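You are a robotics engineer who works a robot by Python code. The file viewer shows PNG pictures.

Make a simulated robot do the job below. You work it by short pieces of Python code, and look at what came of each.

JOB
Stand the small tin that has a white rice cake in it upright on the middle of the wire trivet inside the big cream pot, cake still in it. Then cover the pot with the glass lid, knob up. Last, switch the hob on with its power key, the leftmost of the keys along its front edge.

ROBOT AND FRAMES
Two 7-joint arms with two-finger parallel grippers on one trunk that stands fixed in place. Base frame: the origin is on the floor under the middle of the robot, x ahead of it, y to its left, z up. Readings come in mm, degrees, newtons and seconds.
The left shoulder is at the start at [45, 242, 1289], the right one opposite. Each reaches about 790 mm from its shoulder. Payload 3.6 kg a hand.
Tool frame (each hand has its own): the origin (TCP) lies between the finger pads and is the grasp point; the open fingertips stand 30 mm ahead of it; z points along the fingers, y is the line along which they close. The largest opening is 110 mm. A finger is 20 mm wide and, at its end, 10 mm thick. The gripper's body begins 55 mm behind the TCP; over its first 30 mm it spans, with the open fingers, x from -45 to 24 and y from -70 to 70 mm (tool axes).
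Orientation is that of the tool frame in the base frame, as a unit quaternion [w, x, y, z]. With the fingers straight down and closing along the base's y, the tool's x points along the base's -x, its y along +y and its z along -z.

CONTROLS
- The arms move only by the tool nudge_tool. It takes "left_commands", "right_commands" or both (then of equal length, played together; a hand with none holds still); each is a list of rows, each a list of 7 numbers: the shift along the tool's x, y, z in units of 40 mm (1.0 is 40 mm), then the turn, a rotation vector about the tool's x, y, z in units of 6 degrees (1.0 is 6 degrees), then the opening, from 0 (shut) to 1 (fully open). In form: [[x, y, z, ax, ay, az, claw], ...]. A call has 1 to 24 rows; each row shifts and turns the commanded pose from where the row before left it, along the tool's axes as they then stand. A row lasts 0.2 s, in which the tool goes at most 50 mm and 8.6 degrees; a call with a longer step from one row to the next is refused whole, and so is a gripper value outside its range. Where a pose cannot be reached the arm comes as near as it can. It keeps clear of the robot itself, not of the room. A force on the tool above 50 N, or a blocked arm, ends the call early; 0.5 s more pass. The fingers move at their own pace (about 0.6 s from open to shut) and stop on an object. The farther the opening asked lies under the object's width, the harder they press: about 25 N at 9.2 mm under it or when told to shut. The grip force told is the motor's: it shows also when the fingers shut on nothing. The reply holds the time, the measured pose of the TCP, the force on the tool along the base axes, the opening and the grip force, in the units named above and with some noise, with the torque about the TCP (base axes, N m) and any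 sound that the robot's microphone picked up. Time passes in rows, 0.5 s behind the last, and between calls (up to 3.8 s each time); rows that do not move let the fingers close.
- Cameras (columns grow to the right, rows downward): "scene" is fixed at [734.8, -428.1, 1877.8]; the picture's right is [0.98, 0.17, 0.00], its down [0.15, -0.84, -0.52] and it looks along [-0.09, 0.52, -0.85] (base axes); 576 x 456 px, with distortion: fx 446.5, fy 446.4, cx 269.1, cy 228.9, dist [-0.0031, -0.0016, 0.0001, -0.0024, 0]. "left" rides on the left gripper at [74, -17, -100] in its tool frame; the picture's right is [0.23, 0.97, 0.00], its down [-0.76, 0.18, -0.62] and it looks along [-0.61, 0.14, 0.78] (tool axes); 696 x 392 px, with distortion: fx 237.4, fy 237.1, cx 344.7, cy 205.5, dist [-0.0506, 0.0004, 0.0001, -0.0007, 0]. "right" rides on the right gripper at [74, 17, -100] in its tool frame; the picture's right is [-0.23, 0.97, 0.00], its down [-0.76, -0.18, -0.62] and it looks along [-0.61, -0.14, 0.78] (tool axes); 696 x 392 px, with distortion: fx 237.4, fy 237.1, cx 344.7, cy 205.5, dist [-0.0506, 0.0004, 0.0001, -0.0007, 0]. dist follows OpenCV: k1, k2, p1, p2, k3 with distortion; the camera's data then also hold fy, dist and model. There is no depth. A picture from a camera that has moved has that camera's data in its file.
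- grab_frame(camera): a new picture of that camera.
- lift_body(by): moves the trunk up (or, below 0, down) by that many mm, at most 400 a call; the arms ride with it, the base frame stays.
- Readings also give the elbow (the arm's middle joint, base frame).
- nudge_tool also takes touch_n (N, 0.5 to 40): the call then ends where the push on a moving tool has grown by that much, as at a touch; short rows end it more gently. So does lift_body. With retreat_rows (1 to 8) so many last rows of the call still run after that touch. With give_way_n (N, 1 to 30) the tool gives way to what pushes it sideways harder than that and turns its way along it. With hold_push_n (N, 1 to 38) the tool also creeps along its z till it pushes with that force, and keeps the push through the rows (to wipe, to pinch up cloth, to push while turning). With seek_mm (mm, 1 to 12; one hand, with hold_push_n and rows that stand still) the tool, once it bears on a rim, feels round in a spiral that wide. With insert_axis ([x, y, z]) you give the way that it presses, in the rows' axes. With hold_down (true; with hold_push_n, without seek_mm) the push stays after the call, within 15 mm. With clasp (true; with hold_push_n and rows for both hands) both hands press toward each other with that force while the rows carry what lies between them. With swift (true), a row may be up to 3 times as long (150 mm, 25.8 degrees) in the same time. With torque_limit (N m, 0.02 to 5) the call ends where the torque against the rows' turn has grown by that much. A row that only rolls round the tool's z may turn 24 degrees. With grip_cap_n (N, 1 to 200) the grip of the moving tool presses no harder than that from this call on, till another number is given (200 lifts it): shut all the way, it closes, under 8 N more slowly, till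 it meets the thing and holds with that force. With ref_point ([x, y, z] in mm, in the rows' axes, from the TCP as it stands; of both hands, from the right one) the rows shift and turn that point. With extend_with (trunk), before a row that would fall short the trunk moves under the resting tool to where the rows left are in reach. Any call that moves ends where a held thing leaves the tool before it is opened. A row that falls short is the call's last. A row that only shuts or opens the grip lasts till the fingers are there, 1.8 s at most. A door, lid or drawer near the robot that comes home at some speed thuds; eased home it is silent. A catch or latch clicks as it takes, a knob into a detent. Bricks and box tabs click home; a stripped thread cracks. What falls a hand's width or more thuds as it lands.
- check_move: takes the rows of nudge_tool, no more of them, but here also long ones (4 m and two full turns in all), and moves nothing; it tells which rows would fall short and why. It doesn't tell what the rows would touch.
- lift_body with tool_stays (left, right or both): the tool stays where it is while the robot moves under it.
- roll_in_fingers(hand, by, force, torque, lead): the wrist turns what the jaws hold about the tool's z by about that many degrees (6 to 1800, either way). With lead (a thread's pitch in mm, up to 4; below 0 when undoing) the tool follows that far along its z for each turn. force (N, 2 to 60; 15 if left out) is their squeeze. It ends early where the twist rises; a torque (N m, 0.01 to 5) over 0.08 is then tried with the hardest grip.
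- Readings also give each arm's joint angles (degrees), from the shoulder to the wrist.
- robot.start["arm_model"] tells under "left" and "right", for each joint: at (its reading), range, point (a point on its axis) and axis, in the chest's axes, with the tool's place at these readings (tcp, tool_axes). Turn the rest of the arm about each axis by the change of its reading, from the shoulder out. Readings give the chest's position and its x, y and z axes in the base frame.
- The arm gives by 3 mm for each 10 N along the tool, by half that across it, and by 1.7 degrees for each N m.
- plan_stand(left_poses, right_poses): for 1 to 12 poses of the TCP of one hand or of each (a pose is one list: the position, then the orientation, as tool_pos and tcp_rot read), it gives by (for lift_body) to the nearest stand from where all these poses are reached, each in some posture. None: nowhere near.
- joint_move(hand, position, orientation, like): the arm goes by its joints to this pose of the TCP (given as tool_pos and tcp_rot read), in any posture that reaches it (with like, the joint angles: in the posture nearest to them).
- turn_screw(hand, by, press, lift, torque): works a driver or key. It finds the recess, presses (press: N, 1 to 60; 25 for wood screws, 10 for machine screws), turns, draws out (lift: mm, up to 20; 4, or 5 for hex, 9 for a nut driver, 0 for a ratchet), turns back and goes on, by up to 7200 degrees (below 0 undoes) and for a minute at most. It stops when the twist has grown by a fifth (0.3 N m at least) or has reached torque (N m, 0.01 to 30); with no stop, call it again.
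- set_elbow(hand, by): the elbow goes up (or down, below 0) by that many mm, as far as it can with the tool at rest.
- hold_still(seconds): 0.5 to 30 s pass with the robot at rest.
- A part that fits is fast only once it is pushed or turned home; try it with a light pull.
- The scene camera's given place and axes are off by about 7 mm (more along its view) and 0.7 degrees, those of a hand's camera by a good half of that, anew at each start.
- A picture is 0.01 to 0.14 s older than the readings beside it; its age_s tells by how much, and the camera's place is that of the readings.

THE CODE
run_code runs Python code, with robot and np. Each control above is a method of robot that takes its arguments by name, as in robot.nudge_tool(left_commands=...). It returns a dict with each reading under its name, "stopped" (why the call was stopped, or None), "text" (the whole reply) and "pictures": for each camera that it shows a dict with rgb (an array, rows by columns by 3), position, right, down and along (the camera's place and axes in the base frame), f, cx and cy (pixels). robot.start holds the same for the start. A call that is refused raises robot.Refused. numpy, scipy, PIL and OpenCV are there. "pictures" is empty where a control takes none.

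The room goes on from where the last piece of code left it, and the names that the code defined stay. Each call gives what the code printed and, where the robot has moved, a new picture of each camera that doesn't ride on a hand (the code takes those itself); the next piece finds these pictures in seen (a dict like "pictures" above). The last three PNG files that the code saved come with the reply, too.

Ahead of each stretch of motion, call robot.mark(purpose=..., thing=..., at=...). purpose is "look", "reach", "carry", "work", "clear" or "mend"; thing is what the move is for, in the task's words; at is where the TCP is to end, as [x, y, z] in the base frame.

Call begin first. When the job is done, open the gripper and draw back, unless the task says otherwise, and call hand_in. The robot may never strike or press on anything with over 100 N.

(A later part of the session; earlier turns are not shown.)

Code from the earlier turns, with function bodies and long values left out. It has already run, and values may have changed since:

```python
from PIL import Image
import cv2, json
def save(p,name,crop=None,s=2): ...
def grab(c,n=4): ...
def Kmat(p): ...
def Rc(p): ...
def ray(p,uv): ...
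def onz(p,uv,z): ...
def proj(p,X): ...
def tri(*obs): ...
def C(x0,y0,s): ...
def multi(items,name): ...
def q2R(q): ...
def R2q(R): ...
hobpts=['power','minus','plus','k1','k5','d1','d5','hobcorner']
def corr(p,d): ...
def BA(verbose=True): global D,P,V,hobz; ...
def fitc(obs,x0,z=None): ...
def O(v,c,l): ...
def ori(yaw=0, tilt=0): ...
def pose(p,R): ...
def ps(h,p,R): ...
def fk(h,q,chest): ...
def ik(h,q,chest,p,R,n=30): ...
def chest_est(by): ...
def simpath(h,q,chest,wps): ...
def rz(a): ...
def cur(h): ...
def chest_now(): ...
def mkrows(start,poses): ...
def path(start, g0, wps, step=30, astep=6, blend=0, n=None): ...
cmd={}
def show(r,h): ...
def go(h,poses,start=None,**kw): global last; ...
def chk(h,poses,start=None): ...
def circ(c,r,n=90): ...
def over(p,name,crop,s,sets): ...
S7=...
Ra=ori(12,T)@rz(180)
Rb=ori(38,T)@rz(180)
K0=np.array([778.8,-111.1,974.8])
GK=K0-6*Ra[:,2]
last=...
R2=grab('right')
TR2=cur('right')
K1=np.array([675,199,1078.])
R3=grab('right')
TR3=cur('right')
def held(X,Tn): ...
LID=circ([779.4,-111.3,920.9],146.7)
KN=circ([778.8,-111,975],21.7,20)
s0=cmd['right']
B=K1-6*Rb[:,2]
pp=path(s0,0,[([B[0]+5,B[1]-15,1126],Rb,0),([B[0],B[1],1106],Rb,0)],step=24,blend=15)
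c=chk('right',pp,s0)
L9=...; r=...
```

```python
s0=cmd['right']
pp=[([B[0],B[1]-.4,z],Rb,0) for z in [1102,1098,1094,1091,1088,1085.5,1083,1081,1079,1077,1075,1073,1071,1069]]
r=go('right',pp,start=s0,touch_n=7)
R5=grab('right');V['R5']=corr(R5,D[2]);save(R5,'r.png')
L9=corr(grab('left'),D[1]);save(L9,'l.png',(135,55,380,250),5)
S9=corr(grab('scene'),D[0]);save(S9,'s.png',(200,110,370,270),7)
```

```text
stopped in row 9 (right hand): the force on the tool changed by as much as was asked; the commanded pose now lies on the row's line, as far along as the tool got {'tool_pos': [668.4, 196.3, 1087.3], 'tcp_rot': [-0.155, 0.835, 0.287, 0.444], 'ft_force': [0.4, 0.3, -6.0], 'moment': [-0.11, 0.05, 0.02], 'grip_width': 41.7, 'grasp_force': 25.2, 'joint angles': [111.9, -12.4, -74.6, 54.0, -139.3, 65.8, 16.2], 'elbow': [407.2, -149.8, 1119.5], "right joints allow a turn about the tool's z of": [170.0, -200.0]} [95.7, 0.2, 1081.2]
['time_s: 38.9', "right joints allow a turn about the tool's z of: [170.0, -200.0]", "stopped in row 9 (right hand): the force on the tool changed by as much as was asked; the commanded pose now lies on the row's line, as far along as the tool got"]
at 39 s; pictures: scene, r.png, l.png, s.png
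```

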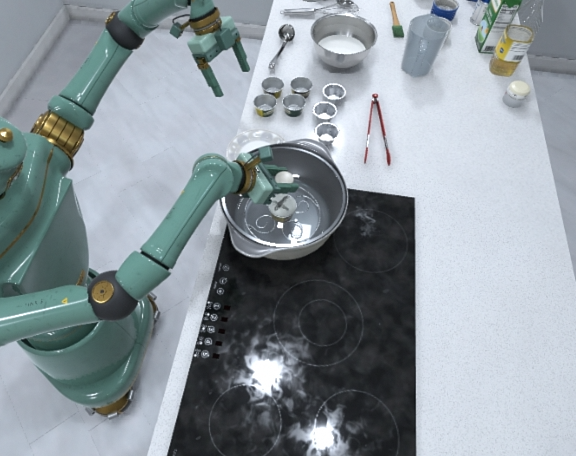

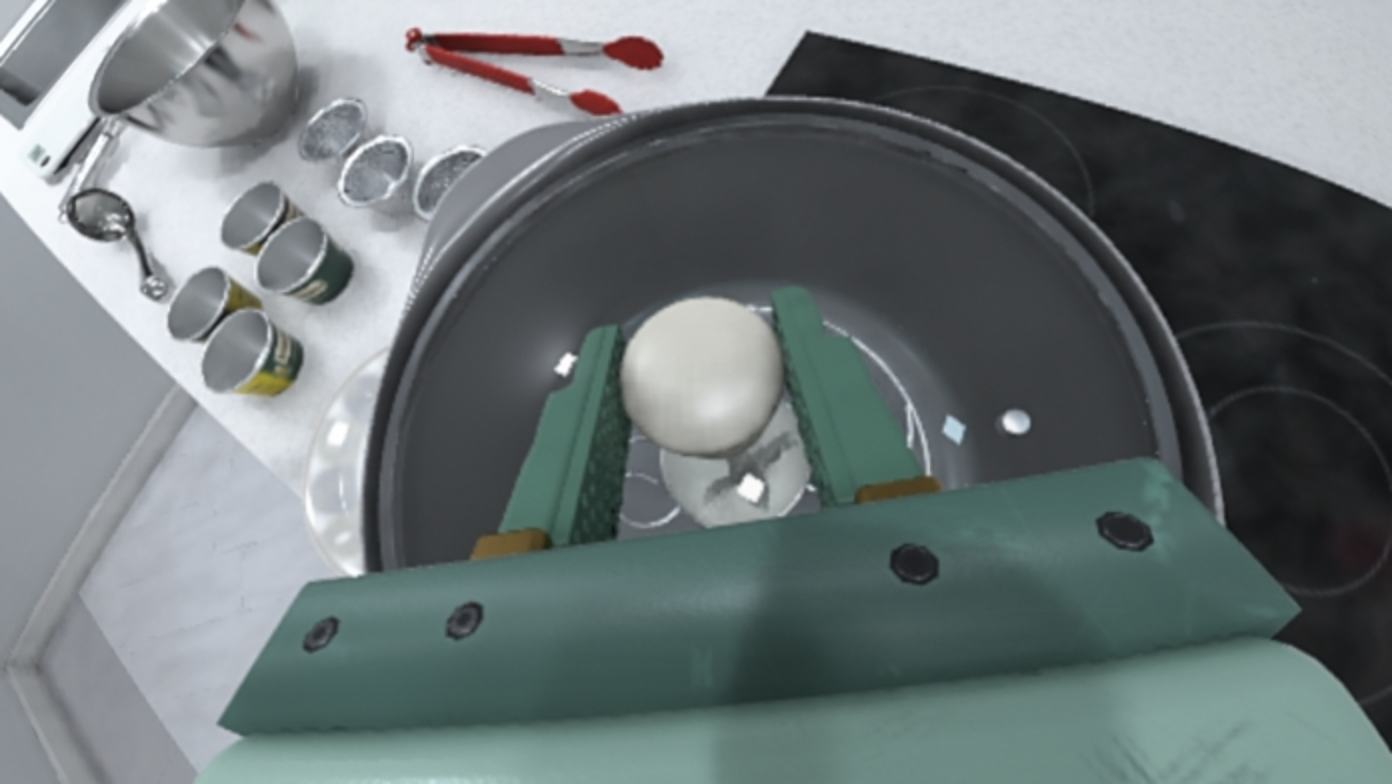

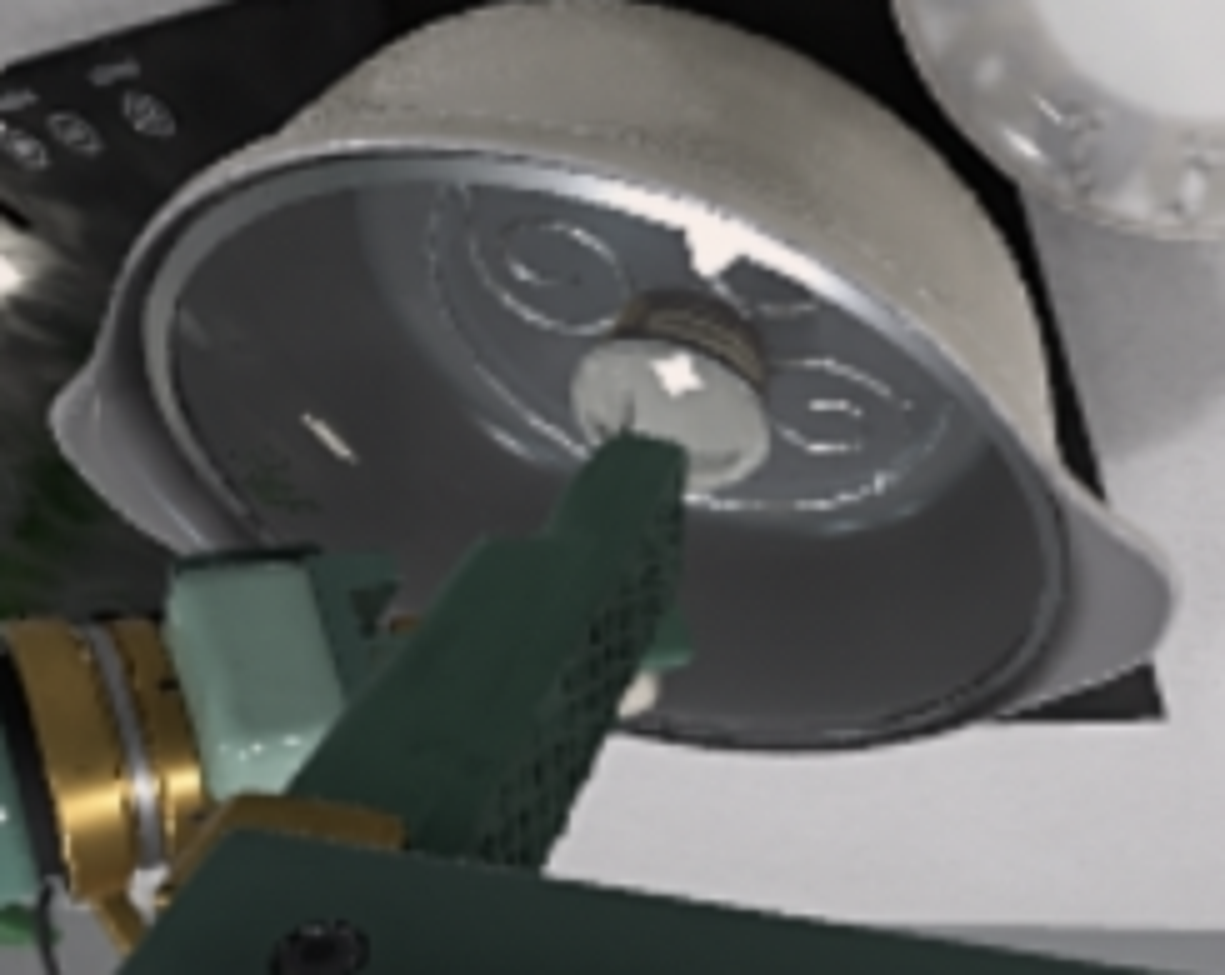

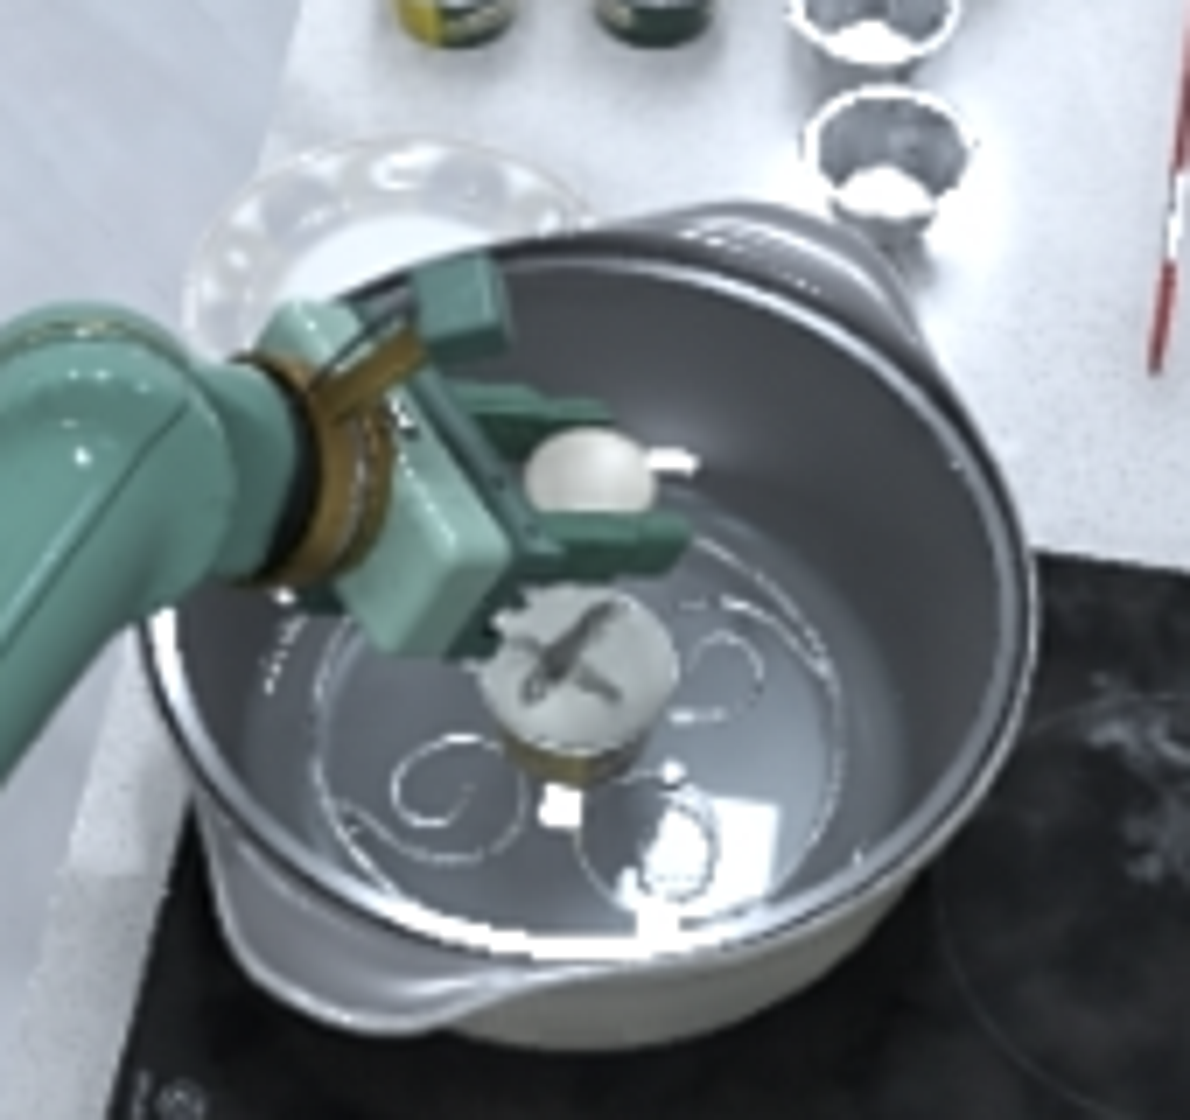

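```python
def rect(p,c,z,half=175,s=3):
    g=np.arange(-half,half,1/s);X,Y=np.meshgrid(g,-g)
    uv=proj(p,np.c_[X.ravel()+c[0],Y.ravel()+c[1],np.full(X.size,z)]).reshape(*X.shape,2).astype(np.float32)
    return cv2.remap(p['rgb'],uv[...,0],uv[...,1],cv2.INTER_CUBIC)
def polar(p,c,z,r0=125,r1=165,s=6):
    a=np.radians(np.arange(-180,180,.3));r=np.arange(r1,r0,-1/s);A,Rr=np.meshgrid(a,r)
    uv=proj(p,np.c_[(Rr*np.cos(A)).ravel()+c[0],(Rr*np.sin(A)).ravel()+c[1],np.full(A.size,z)]).reshape(*A.shape,2).astype(np.float32)
    im=cv2.remap(p['rgb'],uv[...,0],uv[...,1],cv2.INTER_CUBIC)
    for k in range(0,im.shape[0],5*s): im[k,::20]=(255,0,0)
    return im
c0=(674.7,198.9)
Image.fromarray(np.vstack([polar(V['R5'],c0,1031),polar(S9,c0,1031),polar(corr(S7,D[0]),c0,1031),polar(L9,c0,1031)])).save('p.png')
```

```text
at 39 s; pictures: p.png
```

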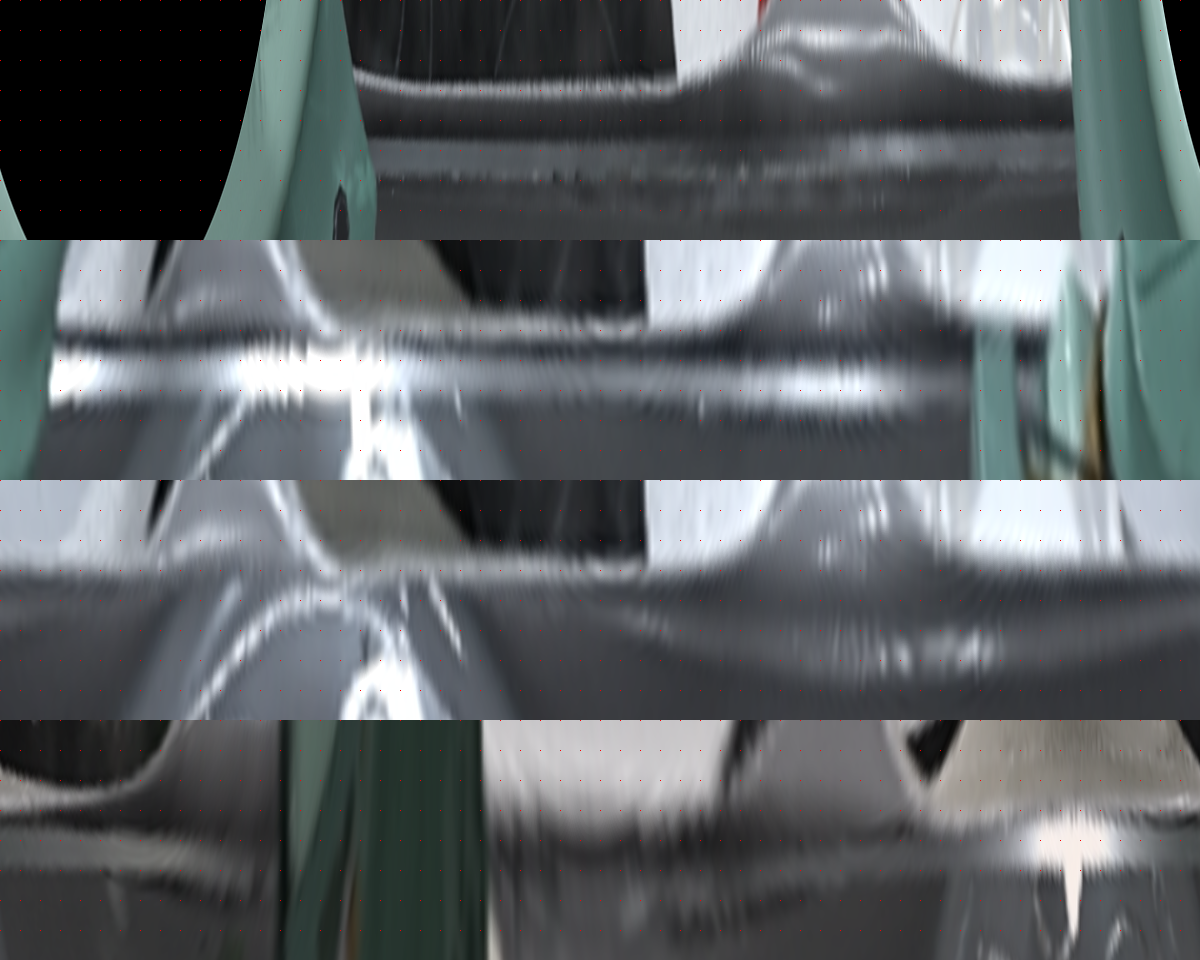

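```python
s0=(np.array([B[0],B[1],1087.]),Rb)
r=go('right',[(s0[0]-[0,0,d],Rb,0) for d in (1,2)],start=s0)
```

```text
None {'tool_pos': [668.6, 196.0, 1087.3], 'tcp_rot': [-0.155, 0.835, 0.287, 0.444], 'ft_force': [0.3, 0.3, -1.0], 'moment': [-0.06, 0.06, -0.14], 'grip_width': 41.7, 'grasp_force': 25.4, 'joint angles': [111.8, -12.4, -74.6, 53.8, -139.2, 65.6, 16.1], 'elbow': [407.7, -145.9, 1120.6], "right joints allow a turn about the tool's z of": [170.0, -200.0]} [95.3, 0.2, 1081.4]
['time_s: 39.4', "right joints allow a turn about the tool's z of: [170.0, -200.0]"]
at 39 s; pictures: scene
```

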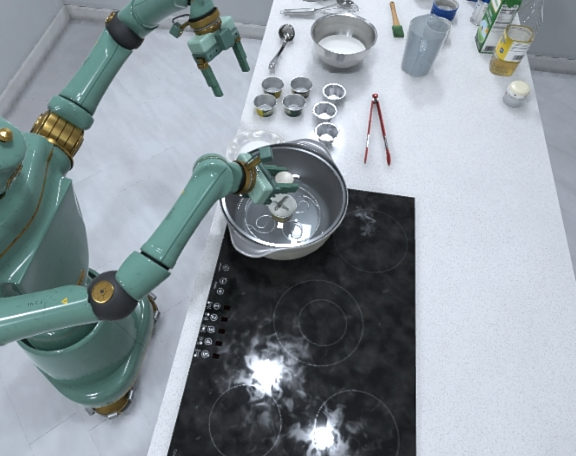

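```python
Rk=ori(28,45)@rz(180);KEY=np.array([562.2,38.5,915.8]);tipv=np.array([-9.3,0,30.]);PK=KEY-Rk@tipv
hd=np.array([np.cos(np.radians(28)),np.sin(np.radians(28)),0])
s0=cmd['right']
w1=s0[0]-65*Rb[:,2]
w2=PK-40*hd;w2[2]=1115
w3=PK-40*hd;w3[2]=1020
w4=PK+[0,0,22]
pp=path(s0,.6,[(w1,Rb,.6),(w2,ori(32,51)@rz(180),.25),(w3,Rk,0),(w4,Rk,0)],step=32,blend=40)
print(PK,len(pp),chk('right',pp+[(PK-[0,0,5],Rk,0)],s0))
simpath('right',last['right_joint angles'],chest_now(),[(w1,Rb),(w2,ori(32,51)@rz(180)),(w3,Rk),(PK,Rk)])
import itertools
def box(x,y,z,n=6): return np.array(list(itertools.product(np.linspace(*x,n),np.linspace(*y,n),np.linspace(*z,n))))
pot=np.vstack([circ([674.7,198.9,z],r_,200) for z,r_ in [(930,140),(960,145),(990,148),(1020,152),(1035,152),(1045,110),(1052,70),(1056,30)]]+[[[x,y,z] for x,y in [(565,85),(572,63),(584,44),(596,30),(610,21),(641,16),(665,30)] for z in (1025,1042)]])
for p,R,g in pp+[(PK,Rk,0)]:
    H=np.vstack([box((-10,10),(-10-55*g,10+55*g),(-55,30)),box((-45,24),(-70,70),(-130,-55)),box((60,105),(-5,40),(-135,-85))])@R.T+p
    print(p.round(),round(g,2),np.linalg.norm(H[:,None]-pot[None],axis=2).min().round(),H[:,2].min().round())
```

```text
[549.28  31.63 943.59] 15 every row is in reach
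right [ 629.  163. 1121.] [ 116.   -3.  -75.   72. -141.   75.   22.] 0.1 [ 417. -197. 1142.]
right [ 514.   13. 1115.] [ 121.   25.  -75.  117. -141.   95.   36.] 0.0 [ 397. -346. 1163.]
right [ 514.   13. 1020.] [ 113.   23.  -83.  121. -149.   95.   44.] 0.1 [ 408. -338. 1124.]
right [549.  32. 944.] [ 104.   20.  -89.  113. -158.   87.   46.] 0.1 [ 417. -321. 1073.]
[ 663.  190. 1092.] 0.6 12.0 1067.0
[ 647.  177. 1105.] 0.6 24.0 1080.0
[ 627.  157. 1116.] 0.59 37.0 1091.0
[ 608.  135. 1120.] 0.54 43.0 1094.0
[ 589.  111. 1119.] 0.48 49.0 1093.0
[ 570.   86. 1118.] 0.42 52.0 1092.0
[ 551.   61. 1117.] 0.36 49.0 1091.0
[ 533.   38. 1115.] 0.31 55.0 1089.0
[ 520.   21. 1104.] 0.25 60.0 1077.0
[ 514.   13. 1082.] 0.17 54.0 1055.0
[ 514.   13. 1052.] 0.08 46.0 1024.0
[ 519.   16. 1023.] 0.0 44.0 995.0
[530.  21. 996.] 0.0 51.0 967.0
[543.  28. 976.] 0.0 41.0 947.0
[549.  32. 966.] 0.0 35.0 937.0
[549.  32. 944.] 0 39.0 915.0
at 39 s; pictures: scene
```

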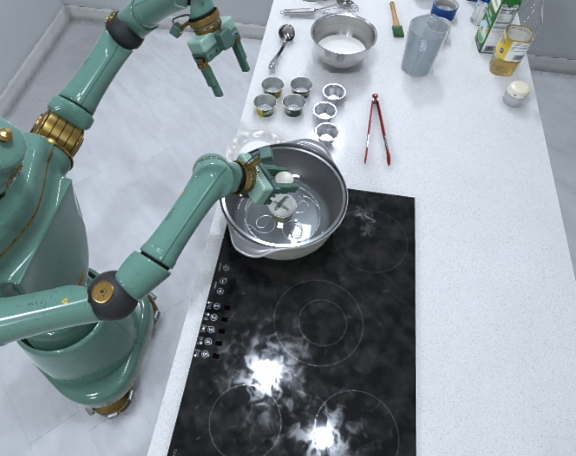

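```python
robot.mark(purpose='clear',thing='glass lid',at=w1.tolist())
r=robot.nudge_tool(right_commands=[[0,0,0,0,0,0,.6]]);last=r;show(r,'right')
if r['right_grip_width']>58:
    robot.mark(purpose='reach',thing='power key of the hob',at=w4.tolist())
    go('right',pp,start=s0)
R6=grab('right');V['R6']=corr(R6,D[2]);TR6=cur('right')
over(V['R6'],'r.png',(0,0,696,392),2,[[P[k] for k in hobpts]])
L10=corr(grab('left'),D[1]);over(L10,'l.png',(90,20,380,220),5,[[P[k] for k in hobpts],[TR6[0]+TR6[1]@tipv]])
S10=corr(grab('scene'),D[0]);over(S10,'s.png',(170,120,370,370),5,[[P[k] for k in hobpts],[TR6[0]+TR6[1]@tipv]])
```

```text
None {'tool_pos': [670.4, 194.0, 1085.5], 'tcp_rot': [-0.154, 0.835, 0.287, 0.443], 'ft_force': [-0.2, -1.0, -0.6], 'mean force': [0.15, -0.13, -0.97], 'moment': [-0.01, -0.01, 0.03], 'grip_width': 65.5, 'grasp_force': 0.1, 'joint angles': [111.7, -12.4, -74.6, 53.6, -139.1, 65.6, 15.9], 'elbow': [407.7, -145.9, 1120.6], "right joints allow a turn about the tool's z of": [170.0, -200.0]} [93.3, 1.0, 1082.1]
['time_s: 41.1', "right joints allow a turn about the tool's z of: [170.0, -200.0]"]
None {'tool_pos': [548.9, 29.5, 963.3], 'tcp_rot': [-0.092, 0.896, 0.224, 0.373], 'ft_force': [0.5, 0.4, 0.1], 'moment': [-0.01, -0.01, 0.01], 'grip_width': 0.1, 'grasp_force': 19.4, 'joint angles': [106.4, 20.4, -87.3, 113.4, -155.4, 88.6, 44.1], 'elbow': [414.7, -321.7, 1087.5], "right joints allow a turn about the tool's z of": [140.0, -300.0]} [93.3, 0.9, 1082.1]
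['time_s: 44.5', "right joints allow a turn about the tool's z of: [140.0, -300.0]"]
at 45 s; pictures: scene, r.png, l.png, s.png
```

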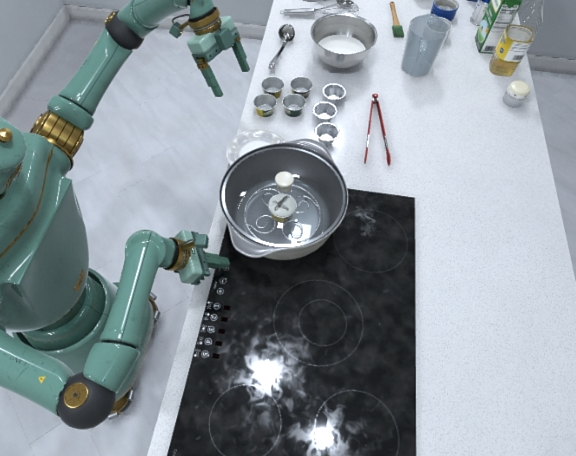

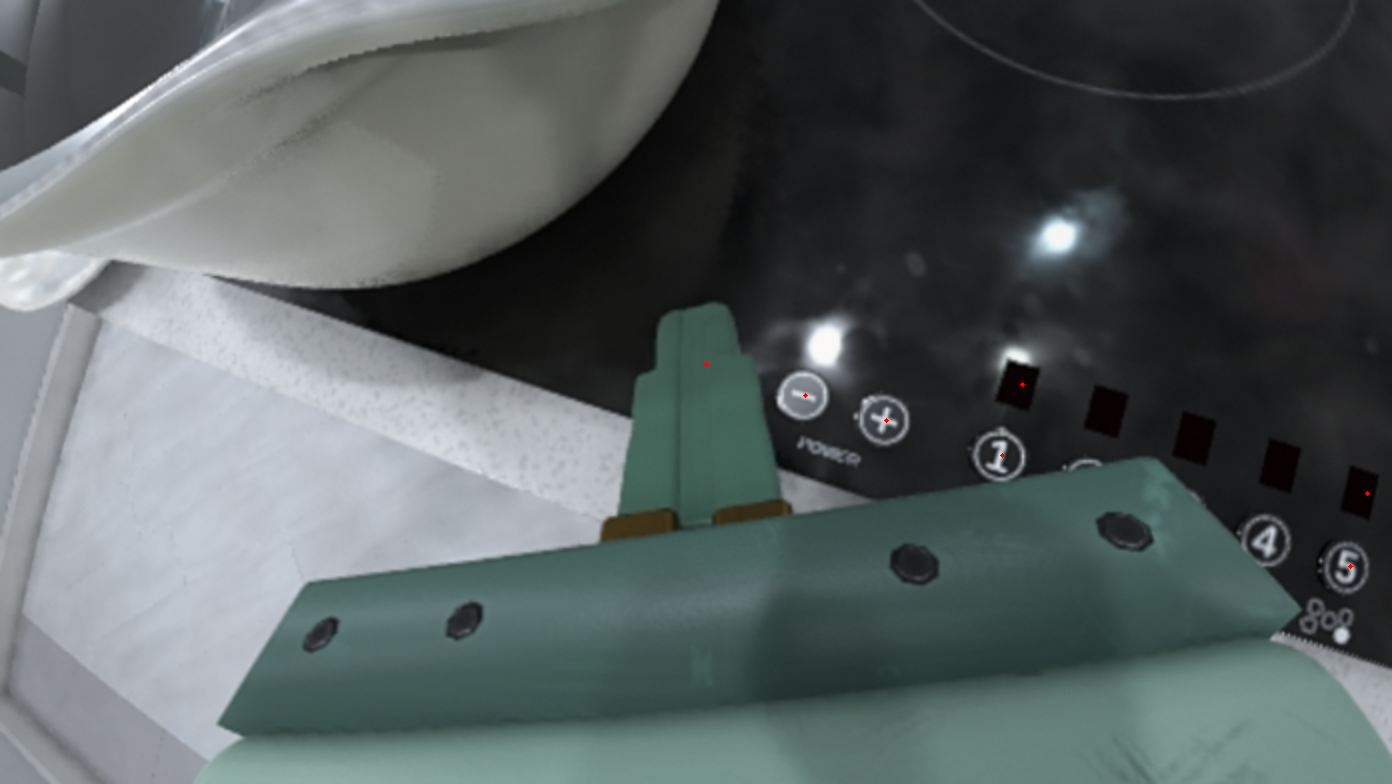

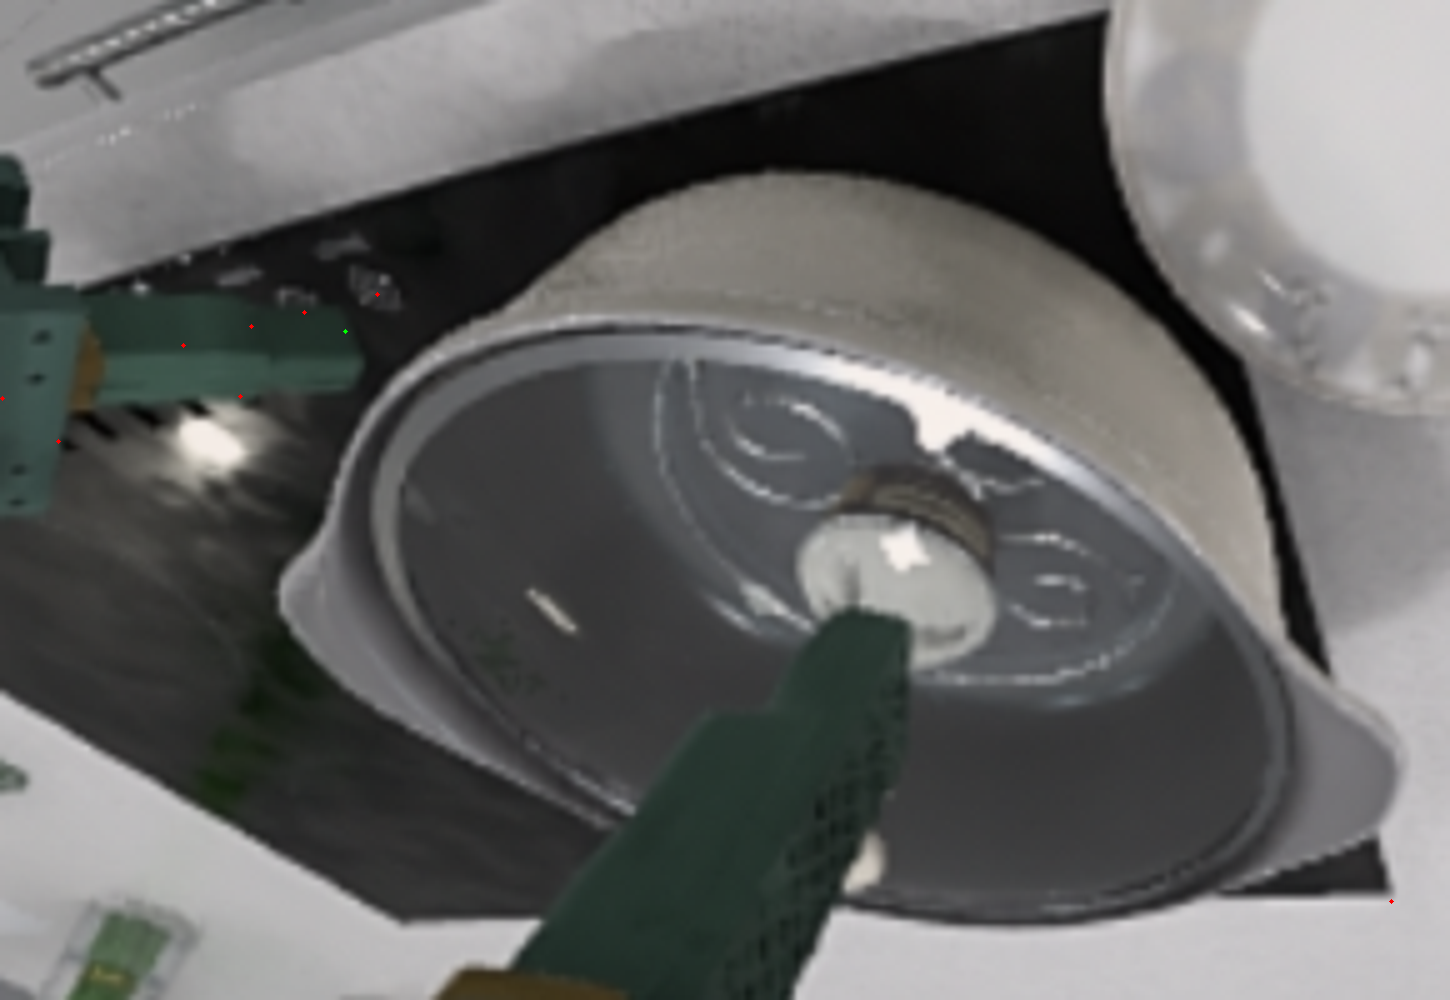

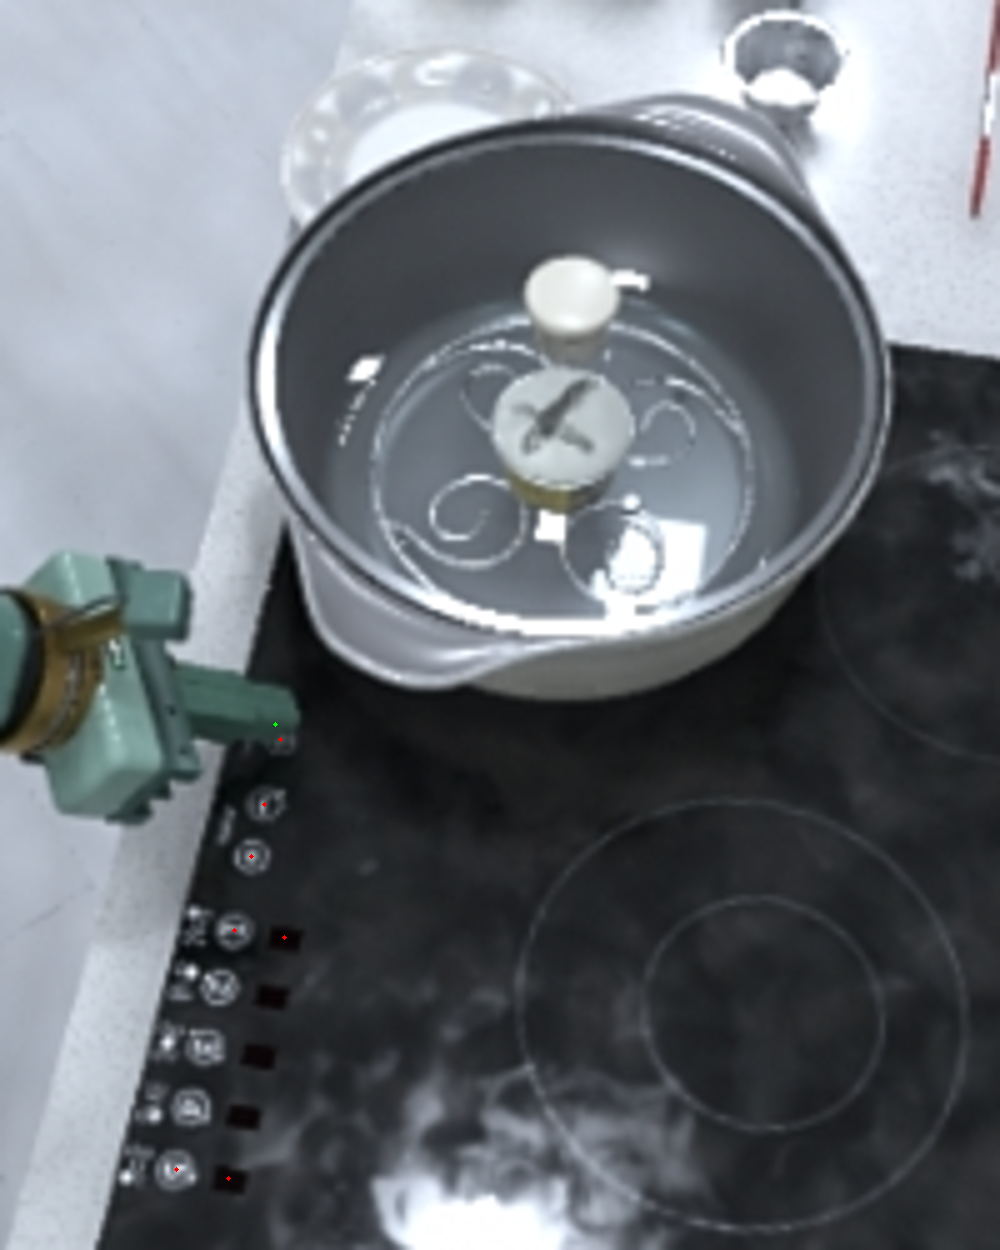

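```python
robot.mark(purpose='work',thing='power key of the hob',at=PK.tolist())
s0=(np.array([549.0,30.4,964.3]),Rk);xy=[549.4,32.0]
zs=[959,954,950,947,945,943,941,939,937,935]
pp=[(xy+[z],Rk,0) for z in zs]+[(xy+[934],Rk,0)]*5+[(xy+[942],Rk,0),(xy+[957],Rk,0)]
r=go('right',pp,start=s0,touch_n=5,retreat_rows=7)
R7=grab('right');save(R7,'r.png')
S11=grab('scene');save(S11,'s.png',(170,220,290,370),7)
```

```text
None {'tool_pos': [548.7, 32.9, 965.2], 'tcp_rot': [-0.094, 0.895, 0.224, 0.373], 'ft_force': [0.5, 0.4, 0.6], 'moment': [-0.02, -0.04, 0.0], 'grip_width': 0.1, 'grasp_force': 20.2, 'joint angles': [106.4, 19.6, -87.1, 112.8, -155.5, 88.9, 44.0], 'elbow': [415.6, -318.1, 1085.1], "right joints allow a turn about the tool's z of": [140.0, -300.0]} [93.2, 1.0, 1082.1]
['time_s: 48.5', "right joints allow a turn about the tool's z of: [140.0, -300.0]", 'a touch in row 9; it went on from row 11', 'heard: click']
at 49 s; pictures: scene, r.png, s.png
```

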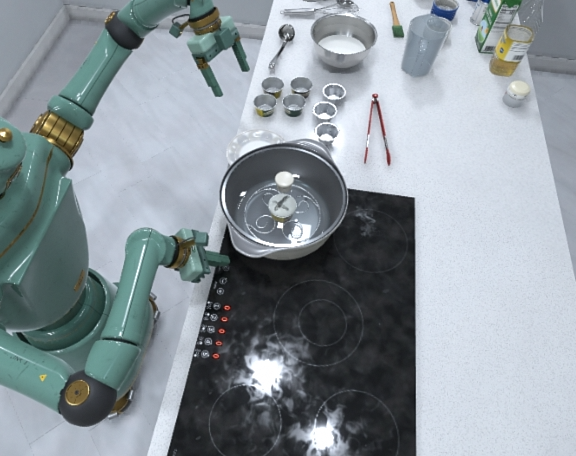

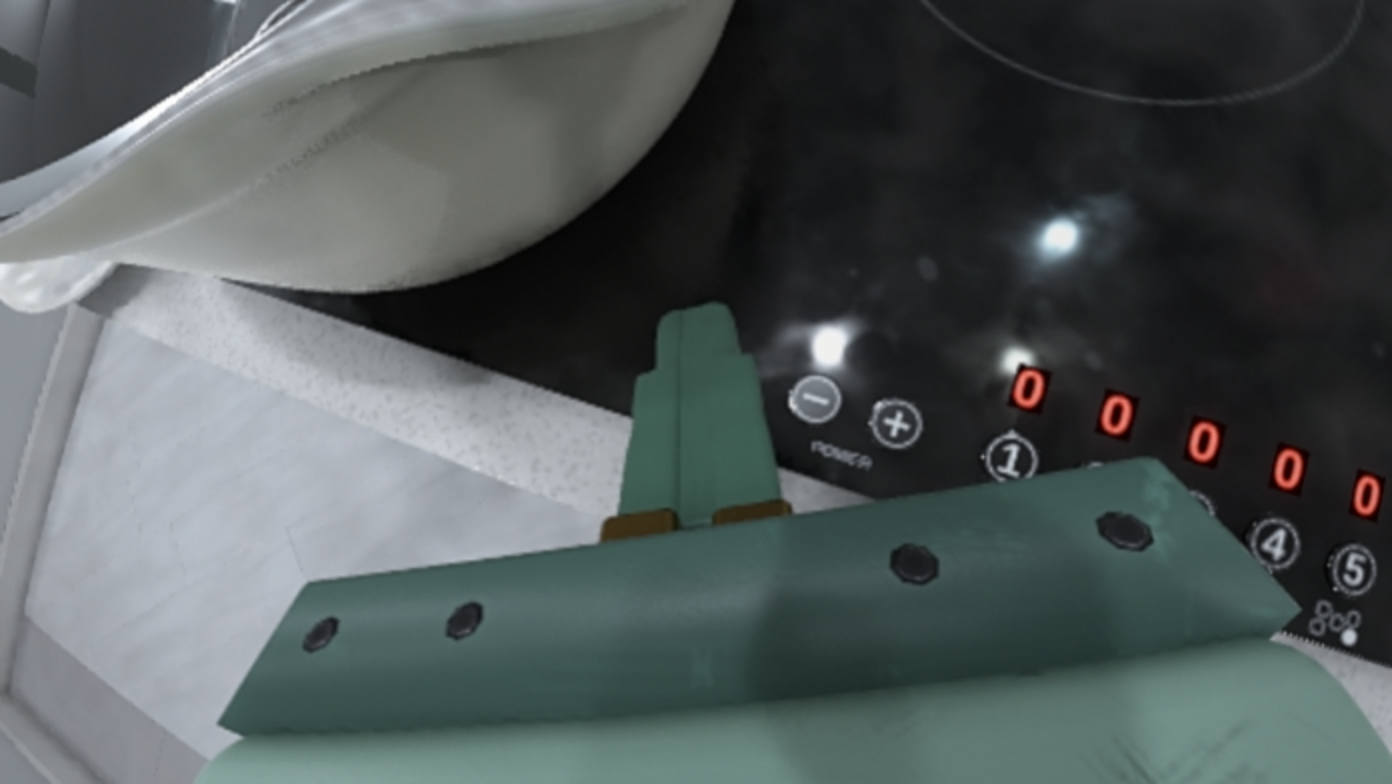

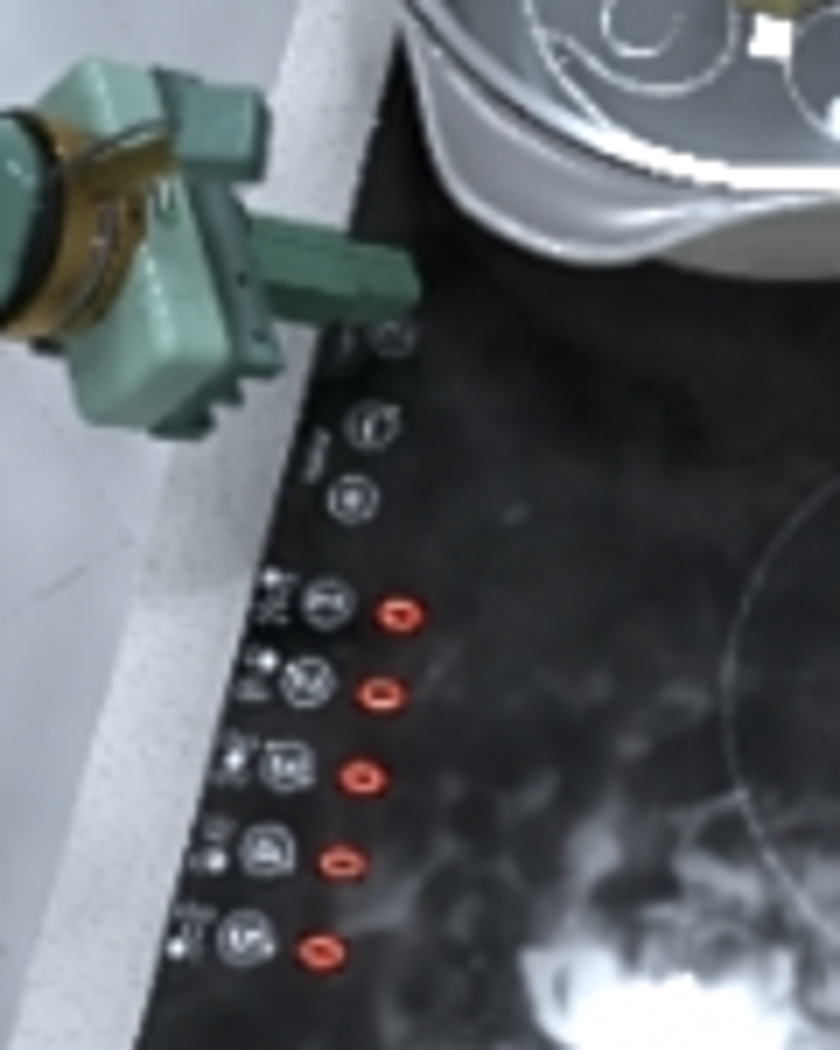

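```python
end=[470,-80,1100]
robot.mark(purpose='clear',thing='power key of the hob',at=end)
pp=path(cur('right'),0,[(end,ori(25,40)@rz(180),1)],step=33)
c=chk('right',pp);print(c)
if c.startswith('every'): go('right',pp)
S12=corr(grab('scene'),D[0]);save(S12,'s.png',(170,100,380,380),4)
R8=corr(grab('right'),D[2]);save(R8,'r.png')
L11=corr(grab('left'),D[1]);save(L11,'l.png')
```

```text
every row is in reach
None {'tool_pos': [469.4, -78.4, 1099.0], 'tcp_rot': [-0.073, 0.918, 0.202, 0.333], 'ft_force': [0.9, -0.1, 0.0], 'moment': [-0.01, 0.0, -0.01], 'grip_width': 109.9, 'grasp_force': 0.1, 'joint angles': [123.9, 37.5, -73.1, 127.5, -131.0, 105.9, 33.9], 'elbow': [360.8, -413.0, 1169.2], "right joints allow a turn about the tool's z of": [160.0, -220.0]} [93.3, 1.0, 1082.0]
['time_s: 50.6', "right joints allow a turn about the tool's z of: [160.0, -220.0]"]
at 51 s; pictures: scene, s.png, r.png, l.png
```

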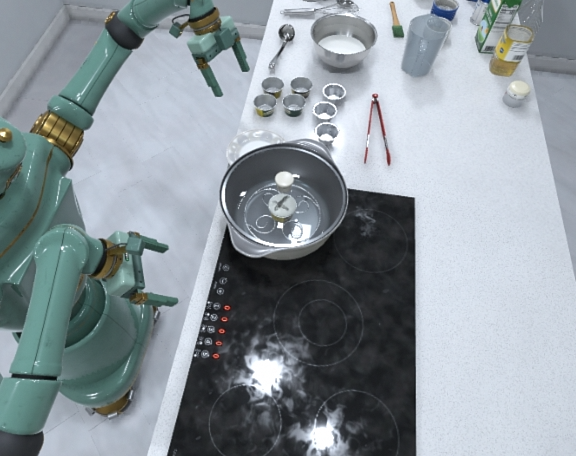

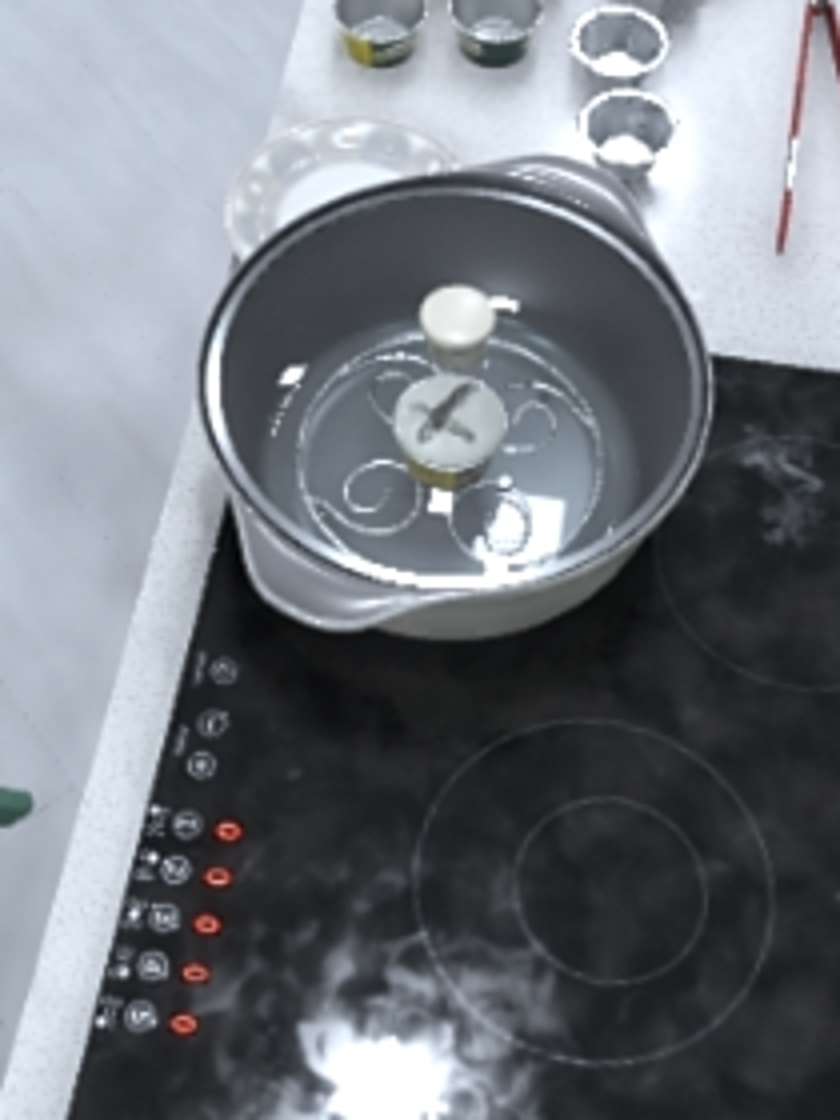

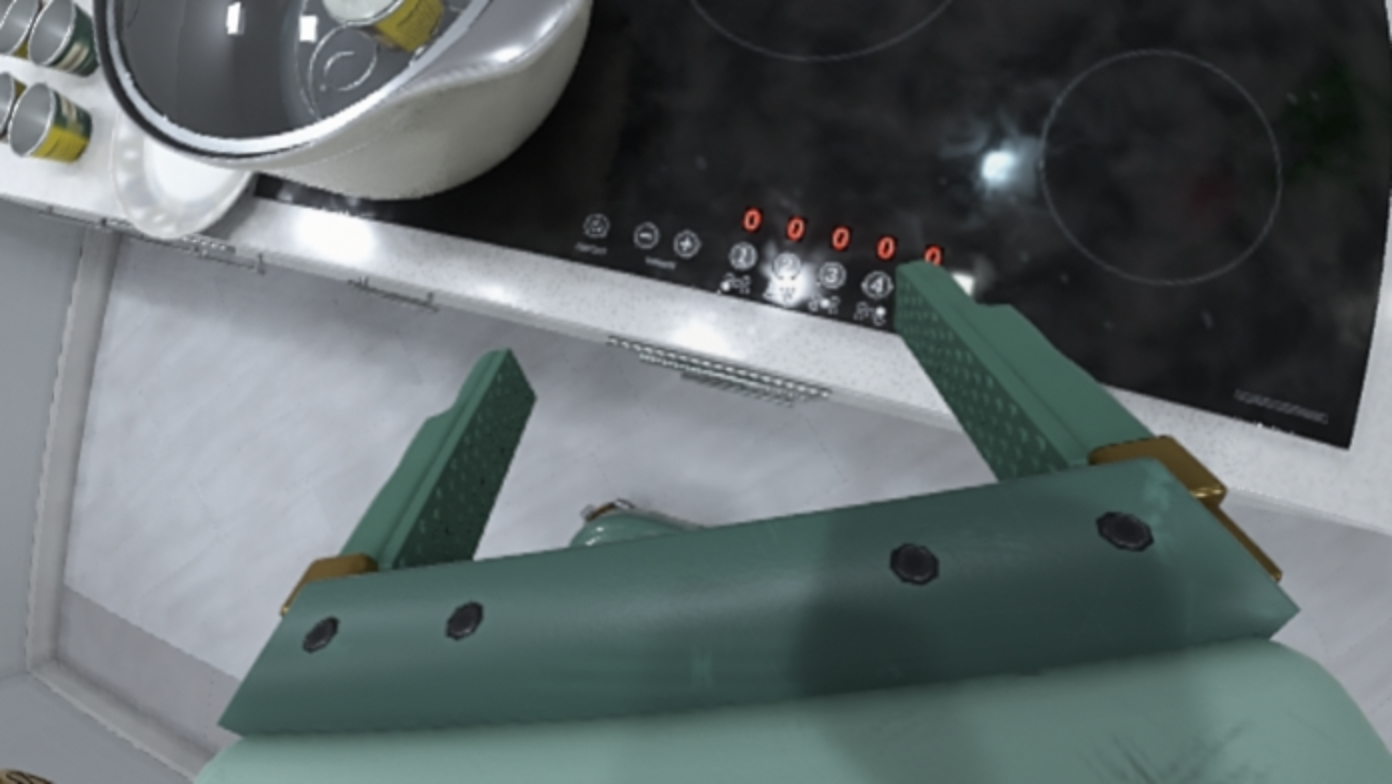

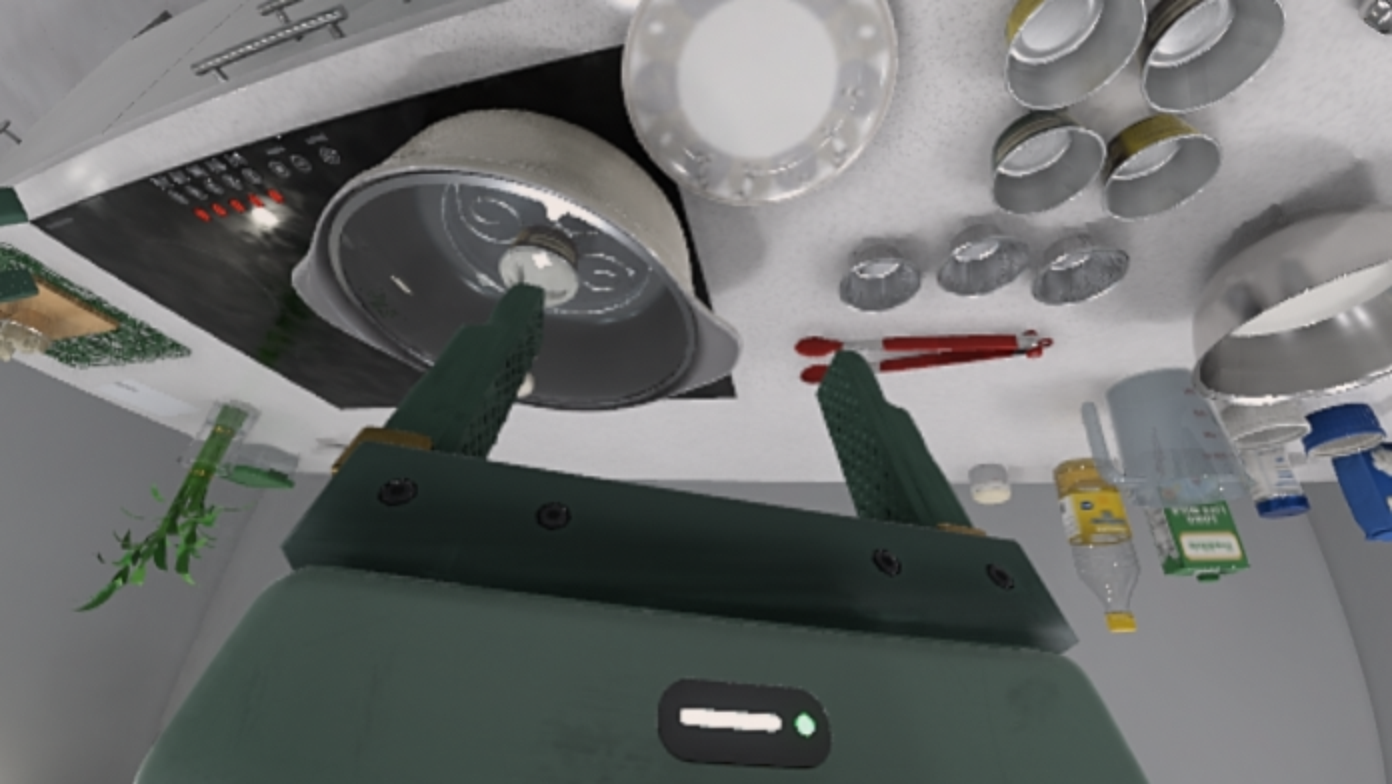

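Request:
hand_in()

```text
Handed in.
```

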